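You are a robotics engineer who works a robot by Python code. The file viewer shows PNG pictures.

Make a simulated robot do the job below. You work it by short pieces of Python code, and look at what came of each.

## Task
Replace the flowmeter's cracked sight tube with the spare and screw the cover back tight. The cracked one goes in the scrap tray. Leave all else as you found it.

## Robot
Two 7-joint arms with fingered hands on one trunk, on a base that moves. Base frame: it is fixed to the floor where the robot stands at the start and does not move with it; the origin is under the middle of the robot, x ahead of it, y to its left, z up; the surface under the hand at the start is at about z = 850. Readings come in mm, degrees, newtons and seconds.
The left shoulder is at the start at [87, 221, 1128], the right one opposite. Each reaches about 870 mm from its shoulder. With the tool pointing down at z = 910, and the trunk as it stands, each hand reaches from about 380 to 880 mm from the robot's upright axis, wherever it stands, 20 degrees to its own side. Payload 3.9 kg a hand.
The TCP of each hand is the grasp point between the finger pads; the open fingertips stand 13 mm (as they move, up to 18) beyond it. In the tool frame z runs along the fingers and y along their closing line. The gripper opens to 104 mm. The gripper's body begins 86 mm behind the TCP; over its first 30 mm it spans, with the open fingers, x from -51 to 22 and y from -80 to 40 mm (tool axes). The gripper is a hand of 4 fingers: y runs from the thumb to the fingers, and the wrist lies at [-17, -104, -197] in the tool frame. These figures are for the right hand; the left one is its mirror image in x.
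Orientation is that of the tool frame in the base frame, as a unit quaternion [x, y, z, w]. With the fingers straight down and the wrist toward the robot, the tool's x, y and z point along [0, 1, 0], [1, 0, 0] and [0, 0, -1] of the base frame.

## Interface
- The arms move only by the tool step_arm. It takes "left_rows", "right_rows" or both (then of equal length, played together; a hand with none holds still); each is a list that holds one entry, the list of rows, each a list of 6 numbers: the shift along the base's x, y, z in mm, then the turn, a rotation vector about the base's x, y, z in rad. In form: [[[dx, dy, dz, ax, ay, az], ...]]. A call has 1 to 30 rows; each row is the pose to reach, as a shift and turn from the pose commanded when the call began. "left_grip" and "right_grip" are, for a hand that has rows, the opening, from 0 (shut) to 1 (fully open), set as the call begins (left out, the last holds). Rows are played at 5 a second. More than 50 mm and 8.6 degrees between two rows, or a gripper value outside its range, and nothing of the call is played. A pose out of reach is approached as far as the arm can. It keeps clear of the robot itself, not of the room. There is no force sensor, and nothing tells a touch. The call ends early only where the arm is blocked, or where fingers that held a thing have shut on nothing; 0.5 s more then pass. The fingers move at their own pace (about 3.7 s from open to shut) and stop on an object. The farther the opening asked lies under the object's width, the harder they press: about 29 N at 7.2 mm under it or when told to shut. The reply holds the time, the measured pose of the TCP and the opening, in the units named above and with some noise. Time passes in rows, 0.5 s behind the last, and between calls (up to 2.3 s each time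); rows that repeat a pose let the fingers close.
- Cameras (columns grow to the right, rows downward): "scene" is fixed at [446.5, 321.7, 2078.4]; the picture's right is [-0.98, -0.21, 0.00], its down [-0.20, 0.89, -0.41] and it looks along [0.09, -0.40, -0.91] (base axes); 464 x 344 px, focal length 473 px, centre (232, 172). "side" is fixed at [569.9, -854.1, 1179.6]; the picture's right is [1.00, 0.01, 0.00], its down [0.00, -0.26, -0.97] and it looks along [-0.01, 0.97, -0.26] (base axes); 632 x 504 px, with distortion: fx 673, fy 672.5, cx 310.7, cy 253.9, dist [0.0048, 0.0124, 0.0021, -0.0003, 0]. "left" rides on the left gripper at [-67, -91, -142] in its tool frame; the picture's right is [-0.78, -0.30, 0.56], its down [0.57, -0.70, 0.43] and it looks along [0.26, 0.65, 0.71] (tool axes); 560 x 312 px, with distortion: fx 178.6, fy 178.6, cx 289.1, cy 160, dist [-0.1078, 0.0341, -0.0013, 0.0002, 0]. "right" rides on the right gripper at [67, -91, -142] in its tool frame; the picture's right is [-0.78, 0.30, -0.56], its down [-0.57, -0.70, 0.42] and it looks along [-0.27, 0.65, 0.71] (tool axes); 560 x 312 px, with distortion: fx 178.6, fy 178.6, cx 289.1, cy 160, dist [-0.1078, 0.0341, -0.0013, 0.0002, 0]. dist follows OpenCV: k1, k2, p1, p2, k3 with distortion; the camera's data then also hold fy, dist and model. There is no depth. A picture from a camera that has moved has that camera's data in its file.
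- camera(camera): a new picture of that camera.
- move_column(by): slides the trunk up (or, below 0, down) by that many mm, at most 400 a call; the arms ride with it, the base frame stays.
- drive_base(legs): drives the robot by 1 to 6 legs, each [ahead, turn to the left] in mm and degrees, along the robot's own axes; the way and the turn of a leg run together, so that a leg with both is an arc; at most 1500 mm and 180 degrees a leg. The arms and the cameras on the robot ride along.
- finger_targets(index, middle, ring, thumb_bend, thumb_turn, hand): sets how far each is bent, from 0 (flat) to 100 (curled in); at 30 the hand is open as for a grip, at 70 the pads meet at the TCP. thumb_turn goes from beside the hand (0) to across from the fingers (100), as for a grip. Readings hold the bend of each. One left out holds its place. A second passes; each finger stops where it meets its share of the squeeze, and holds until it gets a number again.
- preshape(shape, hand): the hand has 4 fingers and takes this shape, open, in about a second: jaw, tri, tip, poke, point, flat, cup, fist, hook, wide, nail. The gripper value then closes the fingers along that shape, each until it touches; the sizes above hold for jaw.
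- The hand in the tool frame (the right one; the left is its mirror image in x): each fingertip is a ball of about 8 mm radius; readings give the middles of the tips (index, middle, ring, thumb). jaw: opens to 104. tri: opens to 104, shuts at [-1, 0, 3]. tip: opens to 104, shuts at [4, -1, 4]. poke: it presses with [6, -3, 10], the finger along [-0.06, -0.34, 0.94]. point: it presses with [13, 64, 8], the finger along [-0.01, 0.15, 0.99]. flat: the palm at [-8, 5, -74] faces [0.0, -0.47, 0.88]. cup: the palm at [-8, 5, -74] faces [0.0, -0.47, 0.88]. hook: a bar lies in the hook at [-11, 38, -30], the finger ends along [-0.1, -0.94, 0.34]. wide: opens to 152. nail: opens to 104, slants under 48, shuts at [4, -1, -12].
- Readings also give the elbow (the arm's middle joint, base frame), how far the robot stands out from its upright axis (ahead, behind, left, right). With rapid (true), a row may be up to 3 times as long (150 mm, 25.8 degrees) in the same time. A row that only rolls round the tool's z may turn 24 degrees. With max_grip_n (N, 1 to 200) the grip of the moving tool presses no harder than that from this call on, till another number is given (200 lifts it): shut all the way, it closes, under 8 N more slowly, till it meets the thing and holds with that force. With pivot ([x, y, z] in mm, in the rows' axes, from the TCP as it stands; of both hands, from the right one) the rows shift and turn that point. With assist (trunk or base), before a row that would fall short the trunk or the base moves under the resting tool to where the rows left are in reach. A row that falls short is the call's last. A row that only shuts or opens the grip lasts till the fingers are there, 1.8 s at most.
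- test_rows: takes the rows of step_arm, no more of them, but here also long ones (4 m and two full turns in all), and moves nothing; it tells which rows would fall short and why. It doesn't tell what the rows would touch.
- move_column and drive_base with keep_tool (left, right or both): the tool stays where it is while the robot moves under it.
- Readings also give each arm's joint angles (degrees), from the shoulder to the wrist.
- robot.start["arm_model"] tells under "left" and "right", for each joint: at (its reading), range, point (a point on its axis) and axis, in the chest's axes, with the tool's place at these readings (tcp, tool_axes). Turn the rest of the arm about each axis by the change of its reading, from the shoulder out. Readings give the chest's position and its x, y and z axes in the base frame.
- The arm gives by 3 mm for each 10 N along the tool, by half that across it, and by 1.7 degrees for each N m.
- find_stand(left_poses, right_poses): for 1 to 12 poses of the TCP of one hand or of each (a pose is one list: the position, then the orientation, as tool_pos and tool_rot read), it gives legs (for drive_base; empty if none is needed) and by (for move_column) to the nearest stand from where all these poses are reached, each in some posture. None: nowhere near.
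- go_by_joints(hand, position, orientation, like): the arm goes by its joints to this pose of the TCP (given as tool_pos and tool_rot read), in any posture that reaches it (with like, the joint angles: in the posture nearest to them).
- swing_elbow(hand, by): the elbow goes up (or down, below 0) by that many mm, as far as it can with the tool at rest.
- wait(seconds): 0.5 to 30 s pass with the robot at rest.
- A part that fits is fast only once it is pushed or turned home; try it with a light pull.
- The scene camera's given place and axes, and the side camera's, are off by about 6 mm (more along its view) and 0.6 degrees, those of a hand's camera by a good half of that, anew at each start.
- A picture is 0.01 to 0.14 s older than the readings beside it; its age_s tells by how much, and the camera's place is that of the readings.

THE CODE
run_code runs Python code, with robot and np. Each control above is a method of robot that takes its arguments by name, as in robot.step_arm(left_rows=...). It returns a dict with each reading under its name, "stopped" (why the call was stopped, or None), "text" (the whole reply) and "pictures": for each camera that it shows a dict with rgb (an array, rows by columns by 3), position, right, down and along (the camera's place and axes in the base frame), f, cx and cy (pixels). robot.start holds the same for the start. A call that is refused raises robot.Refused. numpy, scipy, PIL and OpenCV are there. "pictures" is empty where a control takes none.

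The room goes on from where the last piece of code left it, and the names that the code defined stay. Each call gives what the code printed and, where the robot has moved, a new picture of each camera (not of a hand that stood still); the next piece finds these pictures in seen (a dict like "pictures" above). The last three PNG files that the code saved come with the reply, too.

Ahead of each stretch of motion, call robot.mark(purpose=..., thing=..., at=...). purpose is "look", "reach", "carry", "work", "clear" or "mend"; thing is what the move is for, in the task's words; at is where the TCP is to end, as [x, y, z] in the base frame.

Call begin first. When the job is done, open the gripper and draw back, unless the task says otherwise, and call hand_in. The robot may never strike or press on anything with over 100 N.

Request:
begin()

```text
The code runs in /workdir/runs/start0.
time: 0.0
left_tool_pos: [584.7, 163.2, 1093.6]
left_tool_rot: [0.707, 0.707, 0.0, 0.0]
left_opening: 103.8
left_shape: jaw
left_bend: [30.0, 30.0, 30.0, 30.0, 98.0]
left_fingertips: [[-11.8, 59.3, 2.2], [10.4, 59.9, 4.2], [34.6, 59.1, 0.0], [-0.3, -60.0, 0.4]]
left_joint angles: [53.6, 35.8, -16.9, 114.6, 39.4, -115.2, 44.0]
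left_elbow: [324.7, 344.9, 1019.0]
right_tool_pos: [542.8, -270.7, 1169.5]
right_tool_rot: [0.707, 0.707, 0.0, -0.001]
right_opening: 103.6
right_shape: jaw
right_bend: [30.0, 30.0, 30.0, 30.0, 98.0]
right_fingertips: [[11.8, 59.3, 3.3], [-10.9, 60.0, 4.0], [-34.5, 59.2, -0.5], [0.6, -59.7, 1.7]]
right_joint angles: [57.4, 75.5, -15.4, 117.6, 77.1, -101.0, 46.7]
right_elbow: [237.6, -470.5, 1145.1]
trunk travel left (down, up): [-573.0, 367.0]
robot x, y, heading: [0.9, 0.3, -0.3]
stands out: [661.0, 235.0, 418.0, 547.0]
chest position: [0.3, -0.6, 1121.2]
chest axes: [[1.0, 0.0, -0.0002], [0.0, 1.0, 0.0], [0.0002, 0.0, 1.0]]
at 0 s; pictures: scene, right, left, side
```

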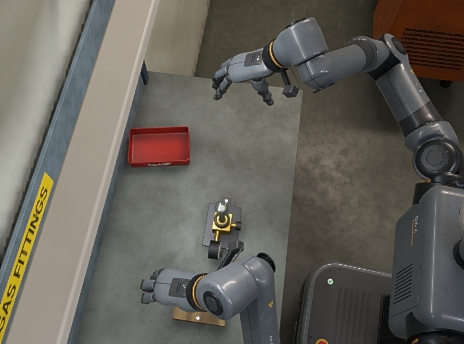

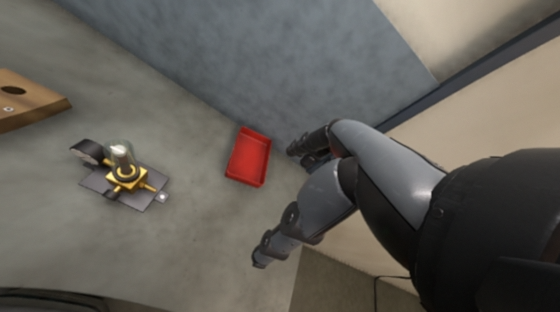

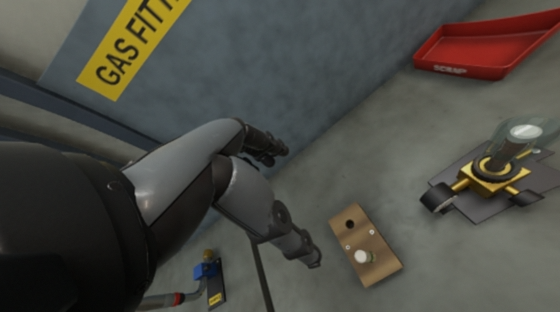

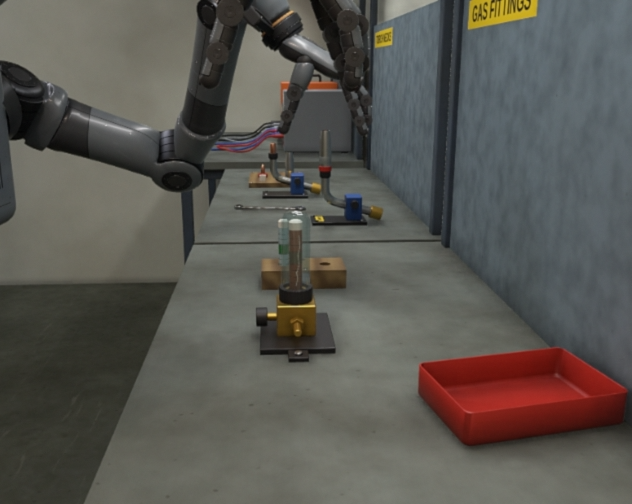

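```python
from PIL import Image
import cv2
print(robot.start.keys())
P = robot.start['pictures']
for k,v in P.items():
    print(k, {a:(b if a!='rgb' else b.shape) for a,b in v.items()})
print(robot.start['arm_model'])
def crop(p, box, s, name):
    im = Image.fromarray(np.asarray(p['rgb']).astype(np.uint8)).crop(box)
    im = im.resize((im.width*s, im.height*s), Image.BICUBIC)
    im.save(name)
crop(P['side'], (240,195,360,375), 6, 'a.png')
crop(P['scene'], (160,180,270,335), 7, 'b.png')
crop(P['left'], (310,90,560,300), 4, 'c.png')
```

```text
dict_keys(['stopped', 'text', 'time', 'left_tool_pos', 'left_tool_rot', 'left_opening', 'left_shape', 'left_bend', 'left_fingertips', 'left_joint angles', 'left_elbow', 'right_tool_pos', 'right_tool_rot', 'right_opening', 'right_shape', 'right_bend', 'right_fingertips', 'right_joint angles', 'right_elbow', 'trunk travel left (down, up)', 'robot x, y, heading', 'stands out', 'chest position', 'chest axes', 'pictures', 'arm_model'])
scene {'position': array([ 446.5,  321.7, 2078.4]), 'right': array([-0.9768, -0.2142,  0.    ]), 'down': array([-0.1952,  0.8904, -0.4112]), 'along': array([ 0.0881, -0.4017, -0.9115]), 'f': 472.6, 'cx': 232.0, 'cy': 172.0, 'age_s': 0.066, 'rgb': (344, 464, 3)}
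right {'position': array([ 451.8, -202.9, 1313.7]), 'right': array([ 0.2971, -0.7765,  0.5557]), 'down': array([-0.7015, -0.5723, -0.4247]), 'along': array([ 0.6478, -0.2637, -0.7147]), 'f': 178.6, 'cx': 289.1, 'cy': 160.0, 'fy': 178.6, 'dist': array([-0.1078,  0.0341, -0.0013,  0.0002,  0.    ]), 'model': 'radial', 'age_s': 0.066, 'rgb': (312, 560, 3)}
left {'position': array([ 493.2,   94.2, 1233.5]), 'right': array([-0.2966, -0.7759, -0.5568]), 'down': array([-0.7021,  0.5724, -0.4235]), 'along': array([ 0.6473,  0.2653, -0.7145]), 'f': 178.6, 'cx': 289.1, 'cy': 160.0, 'fy': 178.6, 'dist': array([-0.1078,  0.0341, -0.0013,  0.0002,  0.    ]), 'model': 'radial', 'age_s': 0.087, 'rgb': (312, 560, 3)}
side {'position': array([ 569.9, -854.1, 1179.6]), 'right': array([0.9999, 0.0108, 0.    ]), 'down': array([ 0.0028, -0.261 , -0.9653]), 'along': array([-0.0104,  0.9653, -0.261 ]), 'f': 673.0, 'cx': 310.7, 'cy': 253.9, 'fy': 672.5, 'dist': array([ 0.0048,  0.0124,  0.0021, -0.0003,  0.    ]), 'model': 'radial', 'age_s': 0.076, 'rgb': (504, 632, 3)}
{'left': {'at': [53.64, 35.79, -16.93, 114.64, 39.43, -115.17, 43.97], 'range': [[-66.0, 170.0], [-23.0, 147.0], [-147.0, 147.0], [2.0, 144.0], [-164.0, 164.0], [-115.0, 115.0], [-172.0, 172.0]], 'point': [[69.8, 153.6, 0.1], [86.3, 220.6, 8.1], [152.5, 261.5, -30.3], [326.2, 342.6, -101.9], [383.7, 281.0, -26.7], [479.3, 179.7, 168.6], [512.4, 179.8, 124.6]], 'axis': [[0.0001, -0.9554, -0.2955], [0.5927, -0.2379, 0.7694], [-0.7633, -0.4708, 0.4424], [0.0732, -0.7434, -0.6648], [-0.2653, 0.6281, -0.7315], [-0.5541, -0.7202, -0.4175], [-0.6014, -0.0005, 0.799]], 'slides': [False, False, False, False, False, False, False], 'tcp': [583.7, 163.0, -28.0], 'tool_axes': [[-0.0009, 1.0, -0.0001], [1.0, 0.0009, -0.0006], [-0.0006, -0.0001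, -1.0]]}, 'right': {'at': [57.43, 75.46, -15.39, 117.58, 77.12, -100.99, 46.68], 'range': [[-66.0, 170.0], [-23.0, 147.0], [-147.0, 147.0], [2.0, 144.0], [-164.0, 164.0], [-115.0, 115.0], [-172.0, 172.0]], 'point': [[69.8, -153.5, 0.1], [87.1, -220.2, 9.2], [125.5, -297.9, 7.5], [236.4, -469.3, 22.1], [304.0, -410.4, 91.0], [437.9, -287.2, 247.1], [471.0, -287.2, 203.2]], 'axis': [[-0.0001, -0.9553, 0.2956], [-0.5381, -0.2491, -0.8052], [0.4432, -0.8962, -0.019], [-0.5484, -0.2878, 0.7851], [0.4233, 0.7141, 0.5575], [0.5808, -0.6862, 0.4379], [0.6019, -0.0002, -0.7986]], 'slides': [False, False, False, False, False, False, False], 'tcp': [542.4, -270.4, 50.6], 'tool_axes': [[0.0003, 1.0, -0.0001], [1.0, -0.0003, 0.0001], [0.0001, -0.0001, -1.0]]}}
at 0 s; pictures: a.png, b.png, c.png
```

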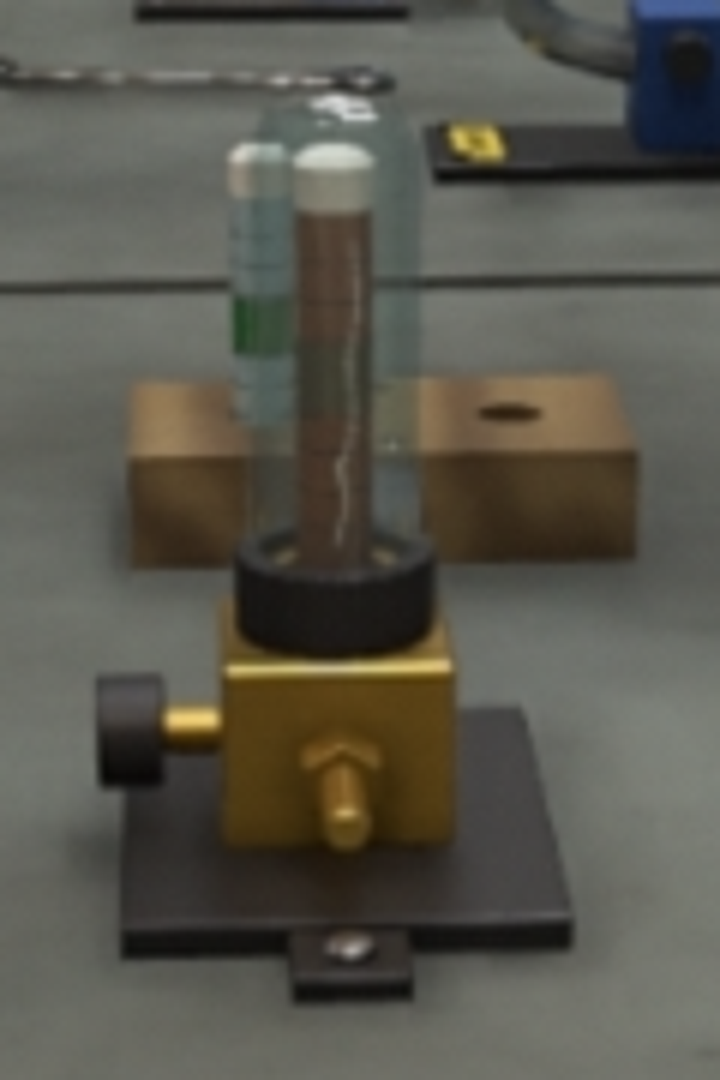

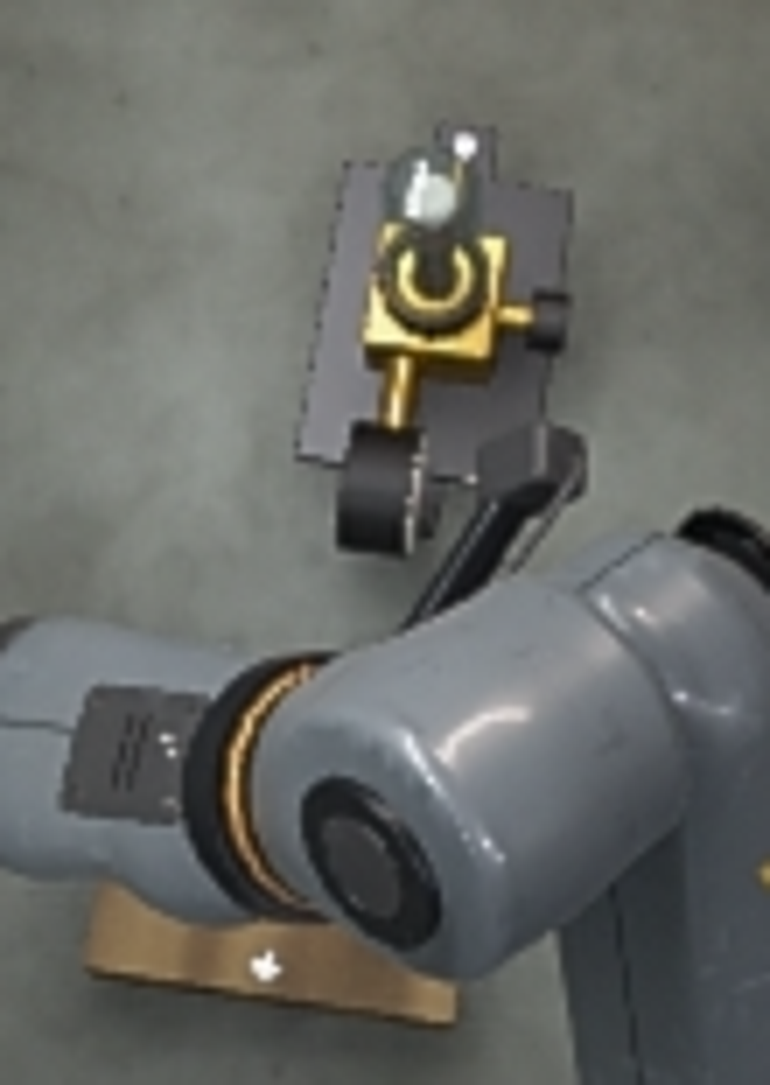

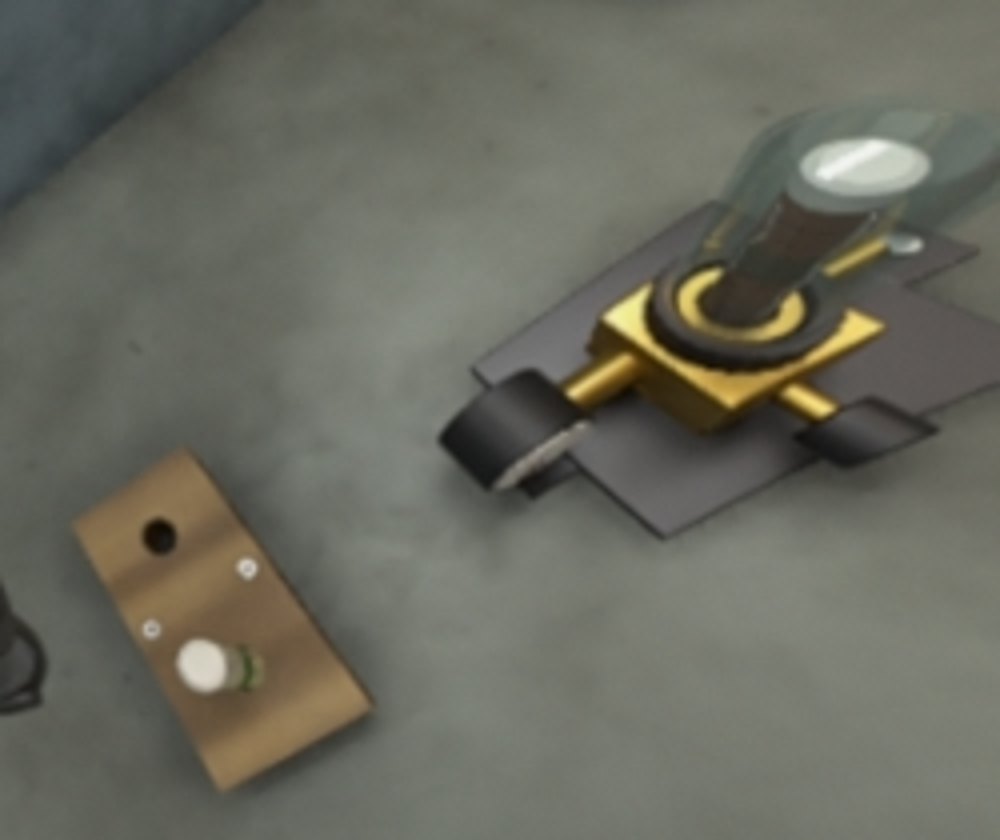

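```python
from scipy.spatial.transform import Rotation as Rot
def K_of(p):
    return np.array([[p['f'],0,p['cx']],[0,p.get('fy',p['f']),p['cy']],[0,0,1.]]), np.array(p.get('dist',np.zeros(5)),float)
def Rc(p): 
    M=np.array([p['right'],p['down'],p['along']],float)
    u,s,vt=np.linalg.svd(M); return u@vt
def ray(p,uv):
    K,d=K_of(p)
    n=cv2.undistortPointsIter(np.array([[uv]],float),K,d,None,None,(3,100,1e-9))[0,0]
    v=Rc(p).T@np.array([n[0],n[1],1.]); return np.array(p['position'],float), v/np.linalg.norm(v)
def proj(p,X):
    K,d=K_of(p); X=np.atleast_2d(np.array(X,float))
    c=(X-np.array(p['position']))@Rc(p).T
    return cv2.projectPoints(c,np.zeros(3),np.zeros(3),K,d)[0][:,0]
def onz(p,uv,z):
    o,v=ray(p,uv); return o+v*(z-o[2])/v[2]
def ony(p,uv,y):
    o,v=ray(p,uv); return o+v*(y-o[1])/v[1]
def tri(obs):
    A=np.zeros((3,3));b=np.zeros(3)
    for p,uv in obs:
        o,v=ray(p,uv);M=np.eye(3)-np.outer(v,v);A+=M;b+=M@o
    X=np.linalg.solve(A,b)
    return X.round(1),[ (proj(p,X)[0]-uv).round(1).tolist() for p,uv in obs]
def avgpic(cam,n=6):
    ps=[robot.camera(camera=cam)['pictures'][cam] for _ in range(n)]
    q=dict(ps[-1]); q['rgb']=np.mean([np.asarray(p['rgb'],float) for p in ps],0)
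    for k in ['position','right','down','along']: q[k]=np.mean([p[k] for p in ps],0)
    return q
A0={c:avgpic(c,4) for c in ['scene','side','left','right']}
def crop(p, box, s, name, gain=1.0):
    im = Image.fromarray(np.clip(np.asarray(p['rgb'])*gain,0,255).astype(np.uint8)).crop(box)
    im = im.resize((im.width*s, im.height*s), Image.BICUBIC)
    im.save(name); return im
def uc(box,s,xy): return (box[0]+(xy[0]+.5)/s-.5, box[1]+(xy[1]+.5)/s-.5)
sd=lambda xy:(A0['side'],uc((240,195),6,xy)); sc=lambda xy:(A0['scene'],uc((160,180),7,xy)); lf=lambda xy:(A0['left'],uc((310,90),4,xy))
print('old top',tri([sd((335,156)),sc((432,197)),lf((865,167))]))
print('screw',tri([sd((349,946)),sc((465,145)),lf((903,245))]))
print('spare top',tri([sd((261,153)),lf((202,665))]))
print('hole',tri([sd((510,412)),lf((160,536))]))
print('plate corner -x -y',tri([sd((122,928)),sc((572,190))]))
print('plate corner +x -y',tri([sd((572,918)),sc((345,163)),lf((712,200))]))
print('plate corner +x +y',tri([sd((524,708)),sc((296,457)),lf((471,369))]))
print('block -x -y',tri([sd((131,457)),lf((373,707))]))
print('block +x -y',tri([sd((639,450)),lf((187,447))]))
print('block +x +y',tri([sd((615,376)),lf((72,524)),sc((87,968))]))
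print('block -x +y',tri([sd((133,381)),lf((222,792)),sc((455,1020))]))
crop(A0['right'], (0,60,280,240), 4, 'a.png',1.3)
crop(A0['side'], (266,205,326,315), 10, 'b.png',1.6)
crop(A0['scene'], (100,100,300,344), 4, 'c.png',1.2)
```

```text
old top (array([ 548.3,  -54.2, 1005.8]), [[4.6, -0.5], [2.8, 0.2], [-2.8, -0.1]])
screw (array([ 553.6, -127.2,  865.1]), [[5.7, -0.5], [2.9, 0.3], [-2.0, -0.3]])
spare top (array([519.7, 154.7, 960.9]), [[1.9, -0.3], [1.4, 2.1]])
hole (array([583.1, 159.9, 891. ]), [[1.5, -0.4], [0.8, 1.2]])
plate corner -x -y (array([ 509.5, -117.9,  864.4]), [[6.3, -0.3], [2.7, 0.3]])
plate corner +x -y (array([ 597.5, -110.4,  864.2]), [[5.8, -0.7], [3.1, 0.2], [-1.6, -0.0]])
plate corner +x +y (array([588.5,   7.2, 864.7]), [[4.4, -0.3], [3.1, -0.2], [-1.9, -0.0]])
block -x -y (array([488.3, 119.4, 889.9]), [[2.2, -0.1], [1.6, 2.2]])
block +x -y (array([614.3, 128.3, 889.9]), [[0.8, -0.3], [0.4, 0.6]])
block +x +y (array([614.6, 203. , 886.7]), [[3.1, 0.9], [-2.6, 0.5], [2.9, -1.2]])
block -x +y (array([486. , 192.4, 888. ]), [[4.0, 0.8], [-2.5, 1.3], [2.9, -1.3]])
at 0 s; pictures: a.png, b.png, c.png
```

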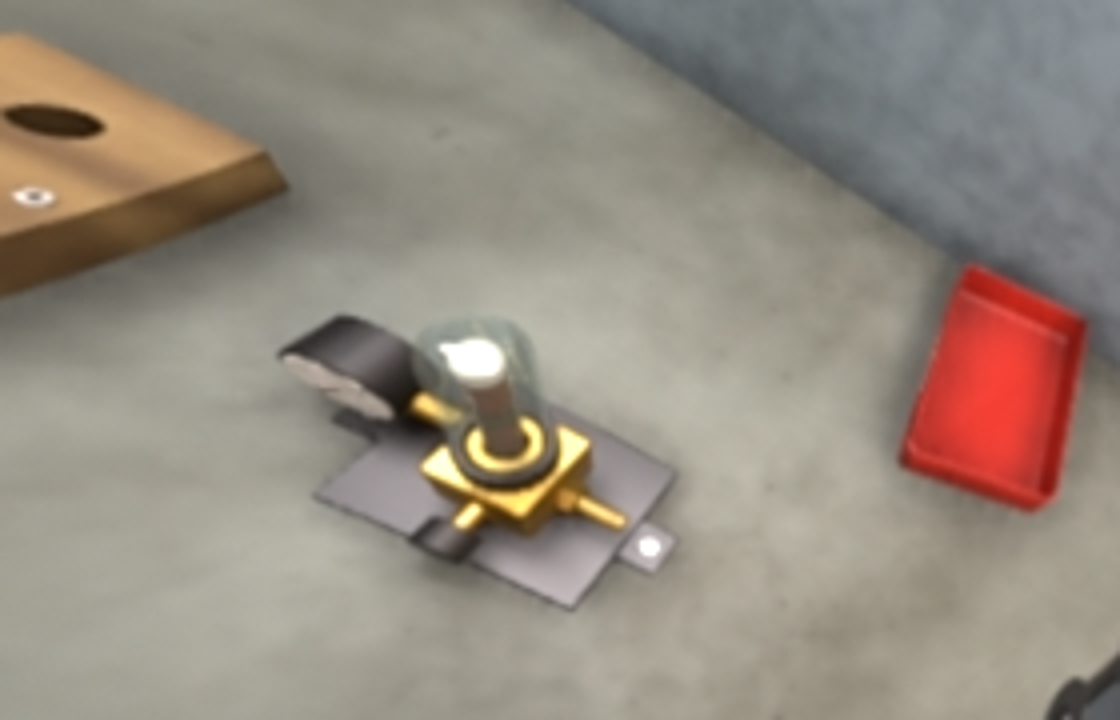

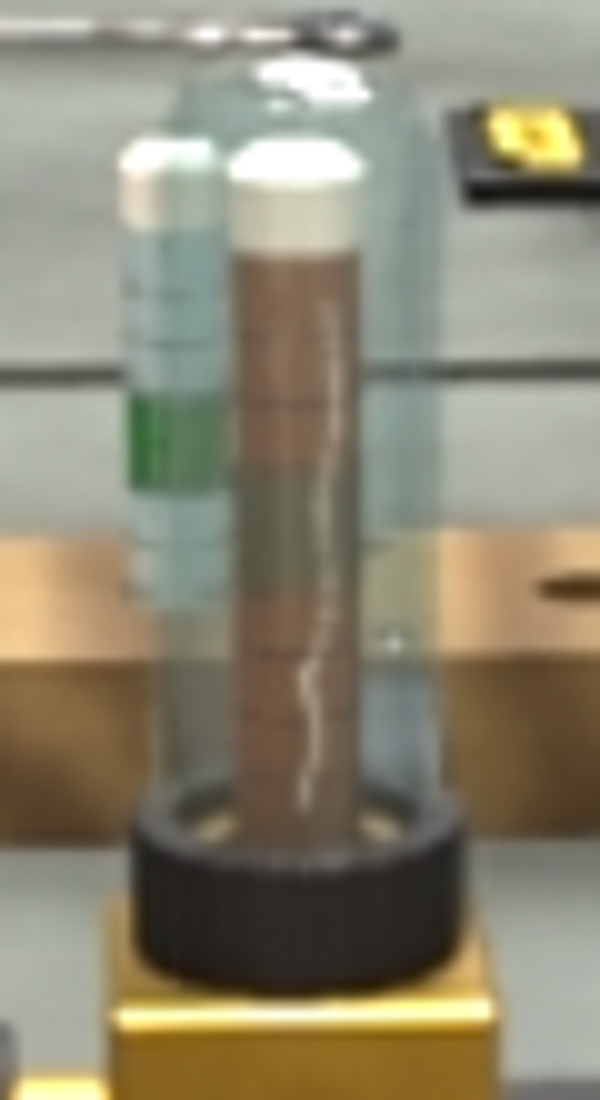

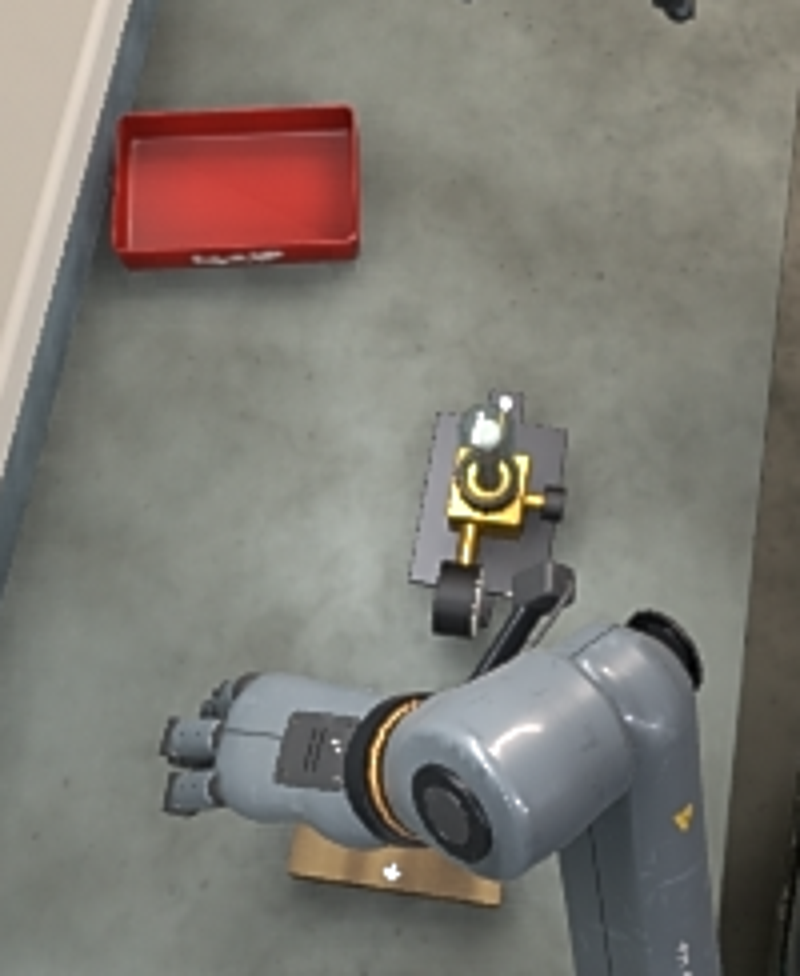

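```python
S=robot.start
def tips(r,h):
    R=Rot.from_quat(r[h+'_tool_rot']); return np.array(r[h+'_tool_pos'])+R.apply(np.array(r[h+'_fingertips']))
from PIL import ImageDraw
def overlay(p,box,s,name,pts=(),gain=1.0,lines=(),r=3):
    im=crop(p,box,s,name,gain); d=ImageDraw.Draw(im)
    f=lambda X:[((u-box[0]+.5)*s-.5,(v-box[1]+.5)*s-.5) for u,v in proj(p,X)]
    if len(pts):
        for x,y in f(pts): d.ellipse((x-r,y-r,x+r,y+r),outline=(0,255,0))
    for L in lines: d.line(f(L),fill=(255,0,255),width=1)
    im.save(name); return im
T=np.vstack([tips(S,'left'),tips(S,'right')])
overlay(A0['side'],(180,0,400,150),5,'a.png',T,2.0)
overlay(A0['scene'],(195,30,305,115),9,'b.png',T,1.4)
crop(A0['side'],(400,330,632,460),5,'c.png',1.4)
```

```text
at 0 s; pictures: a.png, b.png, c.png
```

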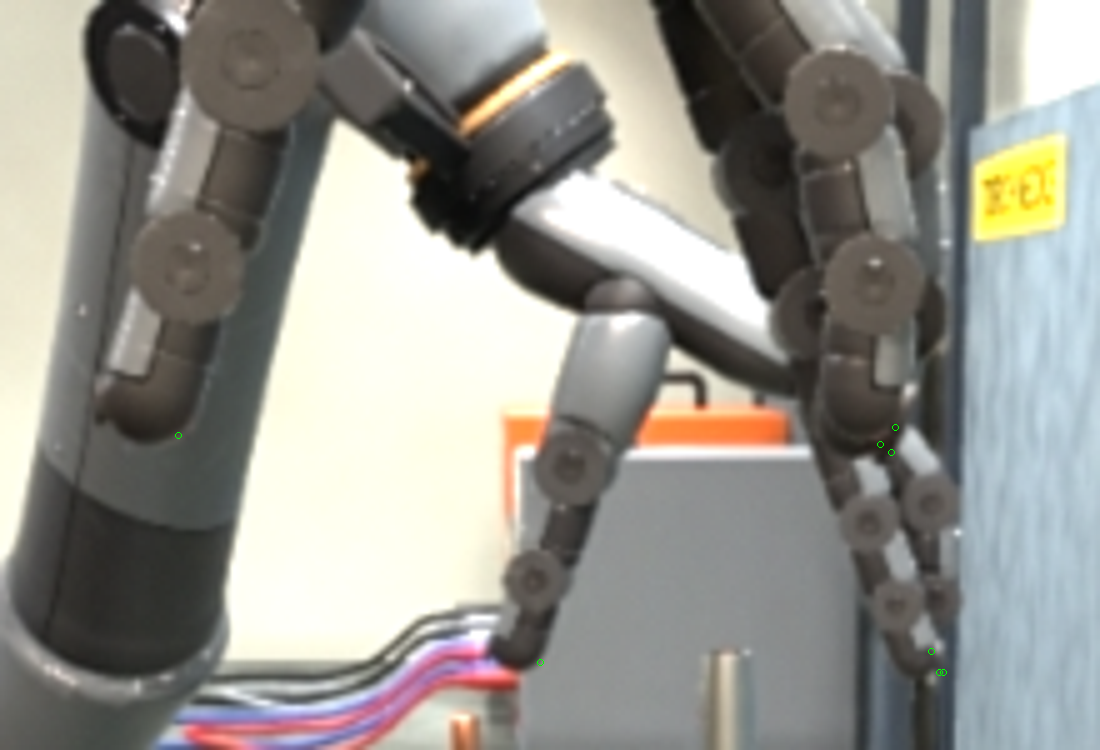

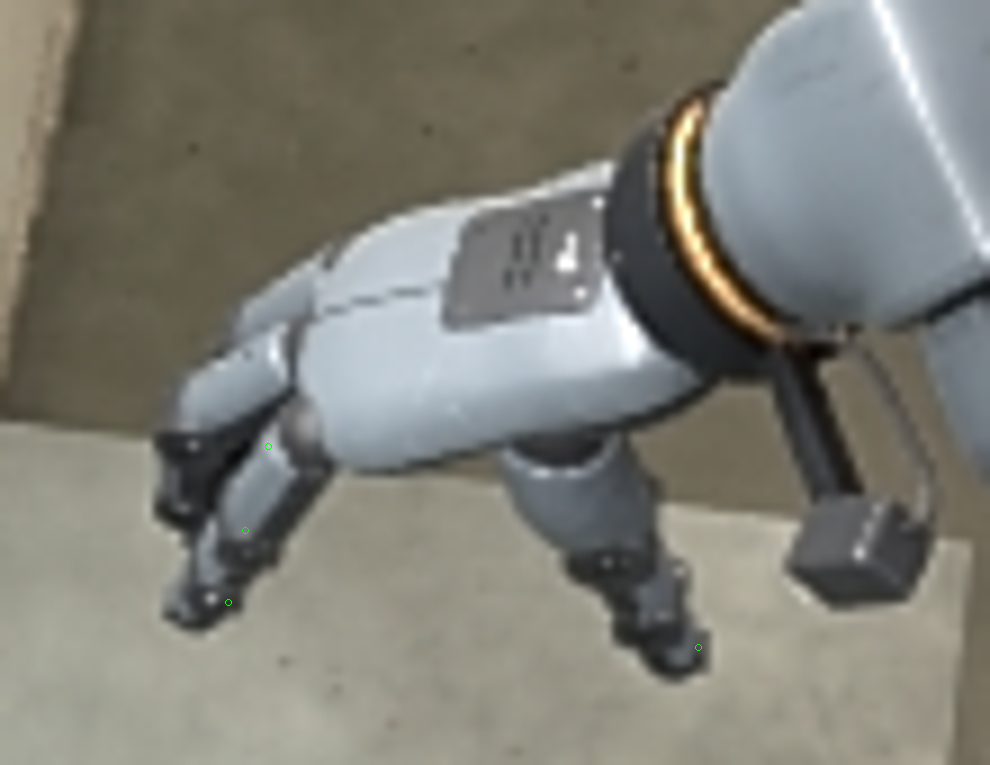

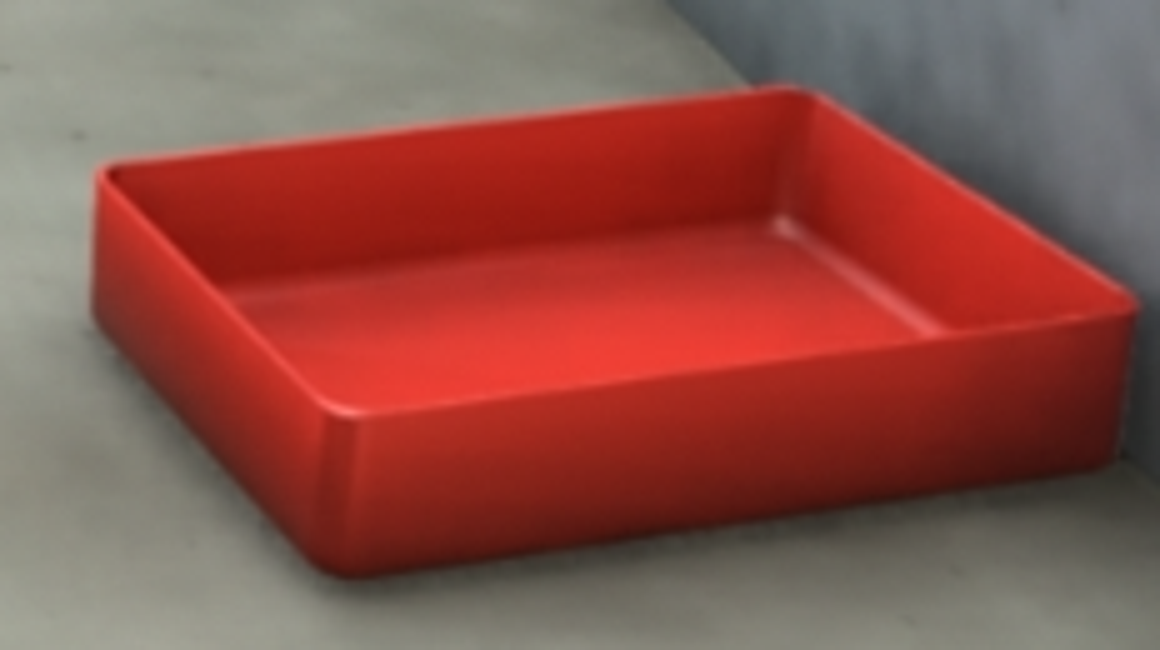

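```python
from scipy.optimize import least_squares
def corr(p,x):
    q=dict(p); R=Rc(p)
    R2=Rot.from_rotvec(x[3:6]).as_matrix()@R
    q['position']=np.array(p['position'])+R.T@x[:3]
    q['right'],q['down'],q['along']=R2
    return q
sd=lambda xy:('side',A0['side'],uc((240,195),6,xy)); sc=lambda xy:('scene',A0['scene'],uc((160,180),7,xy)); lf=lambda xy:('left',A0['left'],uc((310,90),4,xy))
rt=lambda xy:('right',A0['right'],uc((0,60),4,xy))
sd2=lambda xy:('side',A0['side'],uc((180,0),5,xy)); sc2=lambda xy:('scene',A0['scene'],uc((195,30),9,xy))
sd3=lambda xy:('side',A0['side'],uc((400,330),5,xy)); sc3=lambda xy:('scene',A0['scene'],uc((100,100),4,xy))
OBS={
'oldtop':[sd((335,156)),sc((432,197)),lf((865,167)),rt((476,360))],
'screw':[sd((349,946)),sc((465,145)),lf((903,245)),rt((650,546))],
'p--':[sd((122,928)),sc((572,190)),rt((573,608))],
'p+-':[sd((572,918)),sc((345,163)),lf((712,200)),rt((676,472))],
'p++':[sd((524,708)),sc((296,457)),lf((471,369))],
'p-+':[lf((667,538)),rt((315,495))],
'sparetop':[sd((261,153)),lf((202,665))],
'hole':[sd((510,412)),lf((160,536)),rt((54,120))],
'bs1':[lf((247,568)),rt((34,197)),sd((393,444))],
'bs2':[lf((151,629)),sc((266,966))],
'b--':[sd((131,457)),lf((373,707))],
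'b+-':[sd((639,450)),lf((187,447)),rt((268,151))],
'b++':[sd((615,376)),lf((72,524)),sc((87,968))],
'b-+':[sd((133,381)),lf((222,792)),sc((455,1020))],
't-+':[sd3((98,168)),sc3((360,252)),rt((900,458))],
't++':[sd3((803,86)),sc3((110,256)),rt((972,264))],
't+-':[sd3((1145,305)),sc3((118,114)),rt((1089,320))],
't--':[sd3((335,416)),sc3((357,104)),rt((1052,507))],
'Rth':[sd2((152,398)),sc2((675,652))],
'Rring':[sd2((862,397))],
'Rind':[sc2((195,603))],
'Lth':[sd2((516,645))],
'Lind':[sd2((918,654))],
}
KNOWN={'Rth':T[7],'Rring':T[6],'Rind':T[4],'Lth':T[3],'Lind':T[0]}
CAMS=['scene','side','left','right']
def bundle(OBS,KNOWN,verbose=True):
    names=list(OBS)
    X0=[KNOWN[n] if n in KNOWN else tri([(o[1],o[2]) for o in OBS[n]])[0] for n in names]
    def res(x):
        r=[]
        for i,c in enumerate(CAMS):
            k=1 if i<2 else .55
            r+=list(x[6*i:6*i+3]/(np.array([3.5,3.5,5])*k))+list(x[6*i+3:6*i+6]/(np.radians(.4)*k))
        for j,n in enumerate(names):
            X=x[24+3*j:27+3*j]
            sg=1.0 if n[0]=='t' else .4
            for c,p,uv in OBS[n]:
                i=CAMS.index(c); r+=list((proj(corr(p,x[6*i:6*i+6]),X)[0]-uv)/sg)
            if n in KNOWN: r+=list((X-KNOWN[n])/0.8)
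        return np.array(r)
    s=least_squares(res,np.r_[np.zeros(24),np.ravel(X0)],loss='soft_l1',x_scale=np.r_[np.tile([1,1,1,.002,.002,.002],4),np.ones(3*len(names))])
    C={c:s.x[6*i:6*i+6] for i,c in enumerate(CAMS)}
    L={n:s.x[24+3*j:27+3*j] for j,n in enumerate(names)}
    if verbose:
        for c in C: print(c,C[c][:3].round(1),np.degrees(C[c][3:]).round(2))
        for n in names: print(n,L[n].round(1),[(proj(corr(p,C[c]),L[n])[0]-uv).round(1).tolist() for c,p,uv in OBS[n]])
    return C,L
C,L=bundle(OBS,KNOWN)
B0={c:corr(A0[c],C[c]) for c in CAMS}
```

```text
scene [-0.8 -2.2  7.8] [ 0.03 -0.4  -0.23]
side [ 2.4  5.2 -2.1] [ 0.06 -0.32  0.26]
left [-1.4 -0.6 -1.4] [-0.2   0.13 -0.1 ]
right [ 3.2 -1.5 -2.1] [-0.06 -0.06  0.18]
oldtop [ 549.4  -59.6 1000. ] [[-0.1, 0.2], [0.1, -0.1], [0.0, 0.0], [0.0, -0.6]]
screw [ 554.4 -131.8  859.5] [[0.0, -0.1], [0.1, 0.2], [-0.1, -0.1], [0.0, 0.4]]
p-- [ 509.8 -122.6  858.9] [[0.2, -0.0], [0.1, 0.1], [0.0, 0.2]]
p+- [ 598.4 -114.9  858.5] [[0.3, -0.1], [0.2, 0.2], [0.2, 0.4], [0.3, -0.2]]
p++ [590.3   3.4 858.9] [[-0.2, 0.0], [-0.0, 0.1], [-0.1, -0.2]]
p-+ [501.9  -3.8 858.1] [[-0.0, -0.1], [-0.1, 0.1]]
sparetop [524.6 158.  953.2] [[0.2, -0.0], [0.1, 0.1]]
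hole [589.4 163.  883. ] [[0.2, -0.1], [0.1, 0.2], [0.0, 0.0]]
bs1 [558.8 135.8 882.1] [[-0.1, 0.3], [0.1, -0.0], [-0.0, -0.1]]
bs2 [555.4 187.3 882.4] [[-0.0, -0.0], [0.0, 0.0]]
b-- [492.8 121.3 882.2] [[0.0, -0.0], [0.0, 0.0]]
b+- [621.6 129.3 882.5] [[0.0, 0.1], [0.0, -0.7], [-0.3, 0.0]]
b++ [617.1 200.6 882.3] [[-0.7, 0.1], [-0.2, -0.1], [-0.4, -0.2]]
b-+ [487.7 191.  882.7] [[-0.1, 0.0], [-0.1, -0.1], [0.0, -0.1]]
t-+ [ 681.3 -212.3  883. ] [[-1.0, 0.3], [-2.0, -0.6], [0.4, -3.2]]
t++ [ 842.1 -172.4  886.3] [[0.3, -0.0], [0.6, -0.4], [-1.1, -0.2]]
t+- [ 868.7 -278.1  887.6] [[0.3, -0.2], [0.6, 0.5], [-0.2, 0.5]]
t-- [ 706.8 -323.1  886.7] [[-0.3, 0.1], [-0.5, 0.2], [1.0, -0.6]]
Rth [ 483.1 -269.7 1168.2] [[-0.1, 0.1], [-0.4, -0.3]]
Rring [ 601.6 -305.2 1169.6] [[0.1, -0.0]]
Rind [ 602.4 -259.  1166.3] [[0.2, 0.1]]
Lth [ 524.5  162.8 1092.6] [[0.1, -0.2]]
Lind [ 643.9  151.4 1091.3] [[0.0, -0.0]]
at 0 s; pictures: none, as the robot has not moved
```

```python
def circ(c,r,z,n=60):
    a=np.linspace(0,2*np.pi,n); return np.c_[c[0]+r*np.cos(a),c[1]+r*np.sin(a),np.full(n,z)]
F=np.array([549.7,-59.6])
s10=lambda xy:uc((266,205),10,xy)
for n,xy,dy in [('collar bottom front',(300,995),-21),('collar top front',(300,868),-21),('collar L',(131,880),0),('collar R',(467,880),0),('dome L',(157,700),0),('dome R',(441,700),0),('dome top',(300,55),6),('tube L',(237,650),0),('tube R',(360,650),0),('cap L',(230,200),0),('cap R',(365,200),0),('cap low front',(297,255),-8),('body top front',(300,1020),-23)]:
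    print(n,ony(B0['side'],s10(xy),F[1]+dy).round(1))
for uv in [(447,246),(550,346),(630,424)]: print('wall foot',onz(B0['side'],uv,850).round())
for uv in [(195,244),(85,503)]: print('front edge',onz(B0['side'],uv,850).round())
for uv in [(148,72),(302,90),(282,300)]: print('scene edge',onz(B0['scene'],uv,850).round())
for uv in [(160,0),(72,343),(118,0),(18,343)]:
    print('beige',[onz(B0['scene'],uv,z).round() for z in (1200,1300,1400,1500)])
overlay(B0['side'],(266,205,326,315),10,'a.png',gain=1.6,lines=[circ(F,21,904),circ(F,21,920),circ(F,8.5,1000)])
AM=robot.start['arm_model']
def fk(h,q,chest):
    m=AM[h]; R=np.eye(3); t=np.zeros(3); pts=[]
    for i in range(7):
        p=R@np.array(m['point'][i])+t; a=R@np.array(m['axis'][i]); pts.append(p)
        Ri=Rot.from_rotvec(a/np.linalg.norm(a)*np.radians(q[i]-m['at'][i])).as_matrix()
        R=Ri@R; t=Ri@(t-p)+p
    return R@np.array(m['tcp'])+t+chest, R@np.array(m['tool_axes']).T, np.array(pts)+chest
R0=Rot.from_matrix(np.array([[0,1,0],[1,0,0],[0,0,-1.]]).T)
def Ry(yaw): return Rot.from_euler('z',yaw,degrees=True)*R0
def ik(h,pos,R,q0,chest):
    rg=np.array(AM[h]['range'])
    def res(q):
        p,M,_=fk(h,q,chest); return np.r_[p-pos,300*Rot.from_matrix(M@R.as_matrix().T).as_rotvec(),0.01*(q-q0)]
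    s=least_squares(res,np.clip(q0,rg[:,0]+.01,rg[:,1]-.01),bounds=(rg[:,0],rg[:,1]),max_nfev=60)
    return s.x,np.linalg.norm(s.fun[:6])
for h in ['left','right']:
  for dz in [0,120,240,340]:
    ch=np.array([0,0,1121+dz]); out=[]
    y0=-40 if h=='left' else 40
    qs,e=ik(h,np.r_[F,985],Ry(y0),np.array(AM[h]['at']),ch)
    for sg in (-1,1):
        q=qs; last=None
        for y in range(y0,y0+sg*270,sg*15):
            q,e=ik(h,np.r_[F,985],Ry(y),q,ch)
            if e>2: break
            last=(y,q.round())
        out.append(last)
    print(h,dz,out)
```

```text
collar bottom front [550.3 -80.6 900.5]
collar top front [550.3 -80.6 916.9]
collar L [528.6 -59.6 908.1]
collar R [570.5 -59.6 908.5]
dome L [532.  -59.6 931.6]
dome R [567.2 -59.6 931.9]
dome top [ 549.5  -53.6 1012. ]
tube L [541.9 -59.6 938.2]
tube R [557.1 -59.6 938.3]
cap L [541.2 -59.6 995.2]
cap R [557.6 -59.6 995.3]
cap low front [549.6 -67.6 990.3]
body top front [550.4 -82.6 898. ]
wall foot [830. 406. 850.]
wall foot [864. -84. 850.]
wall foot [ 877. -273.  850.]
front edge [341. 407. 850.]
front edge [ 396. -403.  850.]
scene edge [ 886. -504.  850.]
scene edge [ 404. -539.  850.]
scene edge [360.  98. 850.]
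beige [array([ 791., -478., 1200.]), array([ 752., -387., 1300.]), array([ 713., -296., 1400.]), array([ 673., -205., 1500.])]
beige [array([ 730.,  309., 1200.]), array([ 698.,  310., 1300.]), array([ 666.,  311., 1400.]), array([ 633.,  311., 1500.])]
beige [array([ 890., -457., 1200.]), array([ 840., -368., 1300.]), array([ 789., -279., 1400.]), array([ 738., -191., 1500.])]
beige [array([ 822.,  328., 1200.]), array([ 779.,  327., 1300.]), array([ 736.,  326., 1400.]), array([ 693.,  324., 1500.])]
left 0 [(-175, array([ 101.,    9.,  -75.,   37.,  130., -115., -119.])), (125, array([ 122.,   -6., -127.,   36.,  153., -114.,  172.]))]
left 120 [(-190, array([  92.,   -6.,  -75.,   21.,  111., -115., -142.])), (50, array([  39.,  -21.,  -33.,   74.,  -32., -115.,   85.]))]
left 240 [(-145, array([  66.,    4.,  -50.,   42.,   90.,  -94., -102.])), (110, array([  78.,  -18.,  -83.,   21.,   73., -107.,  164.]))]
left 340 [(-115, array([ 54.,   7., -54.,  47.,  86., -70., -82.])), (80, array([ 62., -22., -81.,  18.,  43., -91., 142.]))]
right 0 [(-125, array([ 129.,   17., -128.,   71.,  147., -100.,  172.])), (235, array([ 109.,   30.,  -96.,   76.,  121., -115., -172.]))]
right 120 [(-125, array([ 121.,    8., -135.,   69.,  150.,  -87.,  172.])), (235, array([  88.,   26.,  -85.,   76.,  101., -115., -167.]))]
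right 240 [(-95, array([  34.,  -22.,  -13.,   59.,  -41., -115.,  118.])), (235, array([  75.,   17.,  -85.,   64.,   87., -109., -172.]))]
right 340 [(-125, array([  59.,  -14.,  -39.,   15.,   23., -103.,  163.])), (145, array([  60.,   12.,  -60.,   35.,   96.,  -89., -118.]))]
at 0 s; pictures: a.png
```

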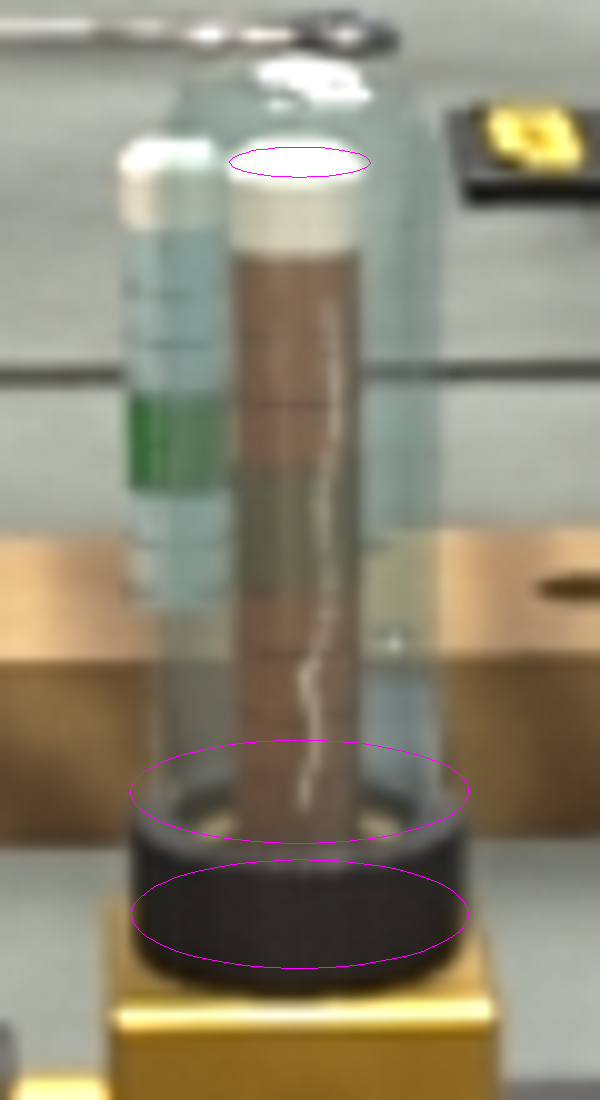

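```python
from scipy.spatial.transform import Slerp
CMD={'left':[np.array(S['left_tool_pos'],float),Rot.from_quat(S['left_tool_rot'])],'right':[np.array(S['right_tool_pos'],float),Rot.from_quat(S['right_tool_rot'])]}
def rows_of(h,poses):
    p0,r0=CMD[h]
    return [[list(map(float,np.r_[np.array(p)-p0,(r*r0.inv()).as_rotvec()])) for p,r in poses]]
def test(h,poses):
    r=robot.test_rows(**{h+'_rows':rows_of(h,poses)}); print(r['text']); return r
for y0 in (-140,-155,-170,-185):
    poses=[(np.r_[565,50,1080],Ry(y0/2)),(np.r_[F,1050],Ry(y0)),(np.r_[F,978],Ry(y0))]+[(np.r_[F,978],Ry(y)) for y in np.arange(y0+15,121,15)]
    print(y0,[int(y) for y in np.arange(y0+15,121,15)]); test('left',poses)
```

```text
-140 [-125, -110, -95, -80, -65, -50, -35, -20, -5, 10, 25, 40, 55, 70, 85, 100, 115]
every row is in reach
left fingertips at the last pose, as now bent (base frame): [[535.0, -1.0, 973.0], [514.0, -10.0, 972.0], [492.0, -20.0, 976.0], [574.0, -114.0, 975.0]]
-155 [-140, -125, -110, -95, -80, -65, -50, -35, -20, -5, 10, 25, 40, 55, 70, 85, 100, 115]
every row is in reach
left fingertips at the last pose, as now bent (base frame): [[535.0, -1.0, 973.0], [514.0, -10.0, 972.0], [492.0, -20.0, 976.0], [574.0, -114.0, 975.0]]
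-170 [-155, -140, -125, -110, -95, -80, -65, -50, -35, -20, -5, 10, 25, 40, 55, 70, 85, 100, 115]
left hand would fall short: row 13, 14, 15, 16, 17, 18, 19, 20, 21, 22 (row 13: the arm would meet the robot's body; short by 0.0 mm and 5.0 degrees; another posture of the arm reaches the last pose; with assist the robot looks for a place from which the rows are in reach)
left fingertips at the last pose, as now bent (base frame): [[535.0, -1.0, 973.0], [514.0, -10.0, 972.0], [492.0, -20.0, 976.0], [574.0, -114.0, 975.0]]
-185 [-170, -155, -140, -125, -110, -95, -80, -65, -50, -35, -20, -5, 10, 25, 40, 55, 70, 85, 100, 115]
left hand would fall short: row 2, 3, 4 (row 2: the arm would meet the robot's body; short by 27.0 mm and 63.0 degrees; another posture of the arm reaches the last pose; with assist the robot looks for a place from which the rows are in reach)
left fingertips at the last pose, as now bent (base frame): [[535.0, -1.0, 973.0], [514.0, -10.0, 972.0], [492.0, -20.0, 976.0], [574.0, -114.0, 975.0]]
at 0 s; pictures: scene, side
```

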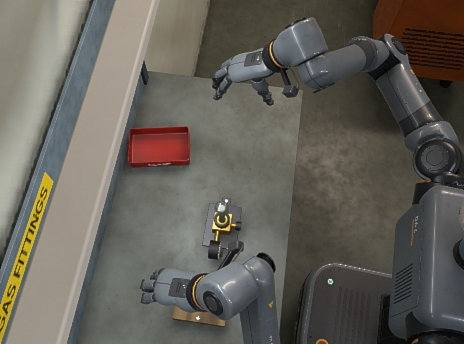

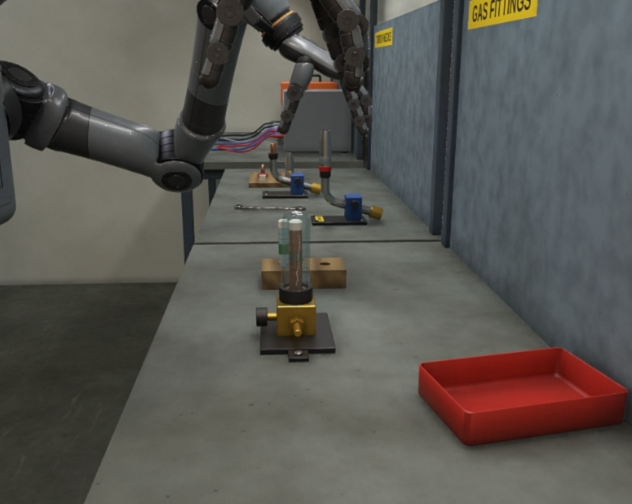

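```python
LAST={}
def show(r,hs=('left','right')):
    print('t',r['time'],'stopped',r['stopped'],'chest',np.round(r['chest position'],1))
    for h in hs:
        R=Rot.from_quat(r[h+'_tool_rot'])
        print(h,'pos',np.round(r[h+'_tool_pos'],1),'err',(np.array(r[h+'_tool_pos'])-CMD[h][0]).round(1),'rot err',np.degrees((R*CMD[h][1].inv()).as_rotvec()).round(2),'open',r[h+'_opening'],'bend',r[h+'_bend'])
        print('  tips',np.round(r[h+'_fingertips'],1).tolist(),'q',np.round(r[h+'_joint angles']).tolist(),'elbow',np.round(r[h+'_elbow']))
def go(left=None,right=None,quiet=False,**kw):
    a=dict(kw); hs=[]
    for h,ps in (('left',left),('right',right)):
        if ps is not None: a[h+'_rows']=rows_of(h,ps); hs.append(h)
    r=robot.step_arm(**a)
    for h,ps in (('left',left),('right',right)):
        if ps is not None: CMD[h]=[np.array(ps[-1][0],float),ps[-1][1]]
    LAST['r']=r
    if not quiet: show(r,hs)
    if r['stopped'] or 'short' in r['text']: print(r['text'])
    return r
def ease(n,a=0.25):
    t=np.arange(1,n+1)/n; v=1/(1-a)
    return np.where(t<a,v*t*t/(2*a),np.where(t>1-a,1-v*(1-t)**2/(2*a),v*(t-a/2)))
def bez(P,s):
    P=[np.array(p,float) for p in P]
    while len(P)>1: P=[(1-s)*a+s*b for a,b in zip(P[:-1],P[1:])]
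    return P[0]
robot.mark(purpose='reach',thing="flowmeter's cover",at=[549.7,-59.6,978])
r=robot.preshape(shape='tri',hand='left'); show(r,['left'])
p0=CMD['left'][0]
poses=[(bez([p0,[560,40,1095],np.r_[F,1090],np.r_[F,1035]],s),Ry(-150*s)) for s in ease(24,.2)]
t=test('left',poses)
if t['text'].startswith('every'):
    r=go(left=poses,left_grip=0.65)
    print(r['text'])
```

```text
t 0.9 stopped None chest [ 3.0000e-01 -6.0000e-01  1.1212e+03]
left pos [ 584.6  163.2 1093.6] err [-0.1  0.   0. ] rot err [0. 0. 0.] open 103.9 bend [30.0, 30.0, 92.0, 30.0, 98.0]
  tips [[-11.8, 59.3, 2.2], [10.4, 59.9, 4.2], [29.9, -8.0, -47.9], [-0.3, -60.0, 0.4]] q [54.0, 36.0, -17.0, 115.0, 39.0, -115.0, 44.0] elbow [ 325.  345. 1019.]
every row is in reach
left fingertips at the last pose, as now bent (base frame): [[492.0, -79.0, 1030.0], [502.0, -99.0, 1029.0], [571.0, -82.0, 1081.0], [601.0, -30.0, 1032.0]]
t 6.0 stopped None chest [3.0000e-01 4.0000e-01 1.1187e+03]
left pos [ 549.   -60.7 1032.7] err [-0.7 -1.1 -2.3] rot err [-0.07 -0.35  0.16] open 69.6 bend [44.0, 44.0, 95.0, 43.0, 99.0]
  tips [[-11.5, 41.5, 3.9], [11.6, 41.9, 4.0], [30.0, -6.7, -54.0], [-0.3, -42.1, 3.7]] q [91.0, 19.0, -50.0, 56.0, 117.0, -110.0, -84.0] elbow [ 380.  194. 1160.]
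time: 6.0
left_tool_pos: [549.0, -60.7, 1032.7]
left_tool_rot: [0.867, -0.499, 0.003, -0.001]
left_opening: 69.6
left_shape: tri
left_bend: [44.0, 44.0, 95.0, 43.0, 99.0]
left_fingertips: [[-11.5, 41.5, 3.9], [11.6, 41.9, 4.0], [30.0, -6.7, -54.0], [-0.3, -42.1, 3.7]]
left_joint angles: [90.9, 18.9, -49.6, 55.5, 116.8, -110.1, -83.8]
left_elbow: [379.6, 193.5, 1159.5]
right_tool_pos: [542.9, -271.0, 1169.4]
right_tool_rot: [0.707, 0.707, 0.0, -0.001]
right_opening: 103.6
right_shape: jaw
right_bend: [30.0, 30.0, 30.0, 30.0, 98.0]
right_fingertips: [[11.8, 59.3, 3.3], [-10.9, 60.0, 4.0], [-34.5, 59.2, -0.5], [0.6, -59.7, 1.7]]
right_joint angles: [57.8, 75.4, -15.5, 117.4, 77.2, -101.1, 46.6]
right_elbow: [237.0, -470.4, 1140.3]
left joints allow a turn about the tool's z of: [10.0, -250.0]
trunk travel left (down, up): [-573.0, 367.0]
robot x, y, heading: [0.9, 0.3, -0.3]
stands out: [703.0, 235.0, 288.0, 547.0]
chest position: [0.3, 0.4, 1118.7]
chest axes: [[1.0, 0.0, -0.0001], [0.0, 1.0, 0.0002], [0.0001, -0.0002, 1.0]]
at 6 s; pictures: scene, left, side
```

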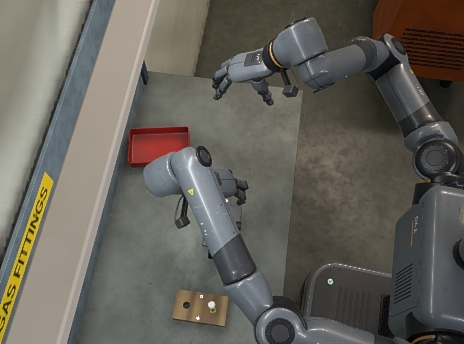

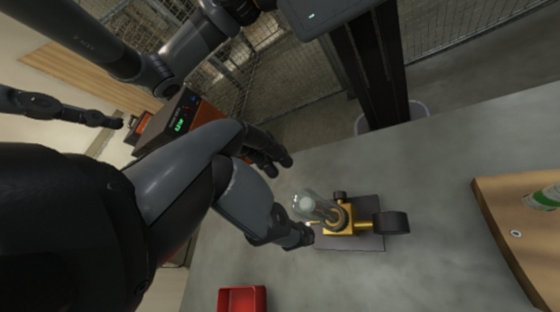

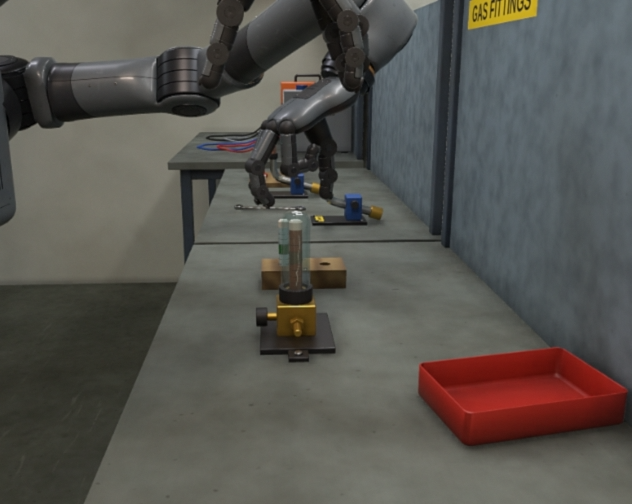

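```python
A1={c:avgpic(c,4) for c in ['scene','side','left']}
r1=robot.camera(camera='side'); print(r1.keys()); print(r1['text'])
B1={c:corr(A1[c],C[c]) for c in A1}
T1=tips(LAST['r'],'left')
PL=np.array([L[k] for k in L if k not in KNOWN])
overlay(B1['left'],(260,140,420,270),7,'a.png',np.vstack([PL,T1]),1.5,lines=[circ(F,21,917),circ(F,8.2,1000)])
overlay(B1['side'],(230,130,360,260),8,'b.png',T1,1.8)
overlay(B1['scene'],(165,280,240,335),12,'c.png',PL,1.2)
```

```text
dict_keys(['stopped', 'text', 'taken', 'pictures'])
taken
at 6 s; pictures: a.png, b.png, c.png
```

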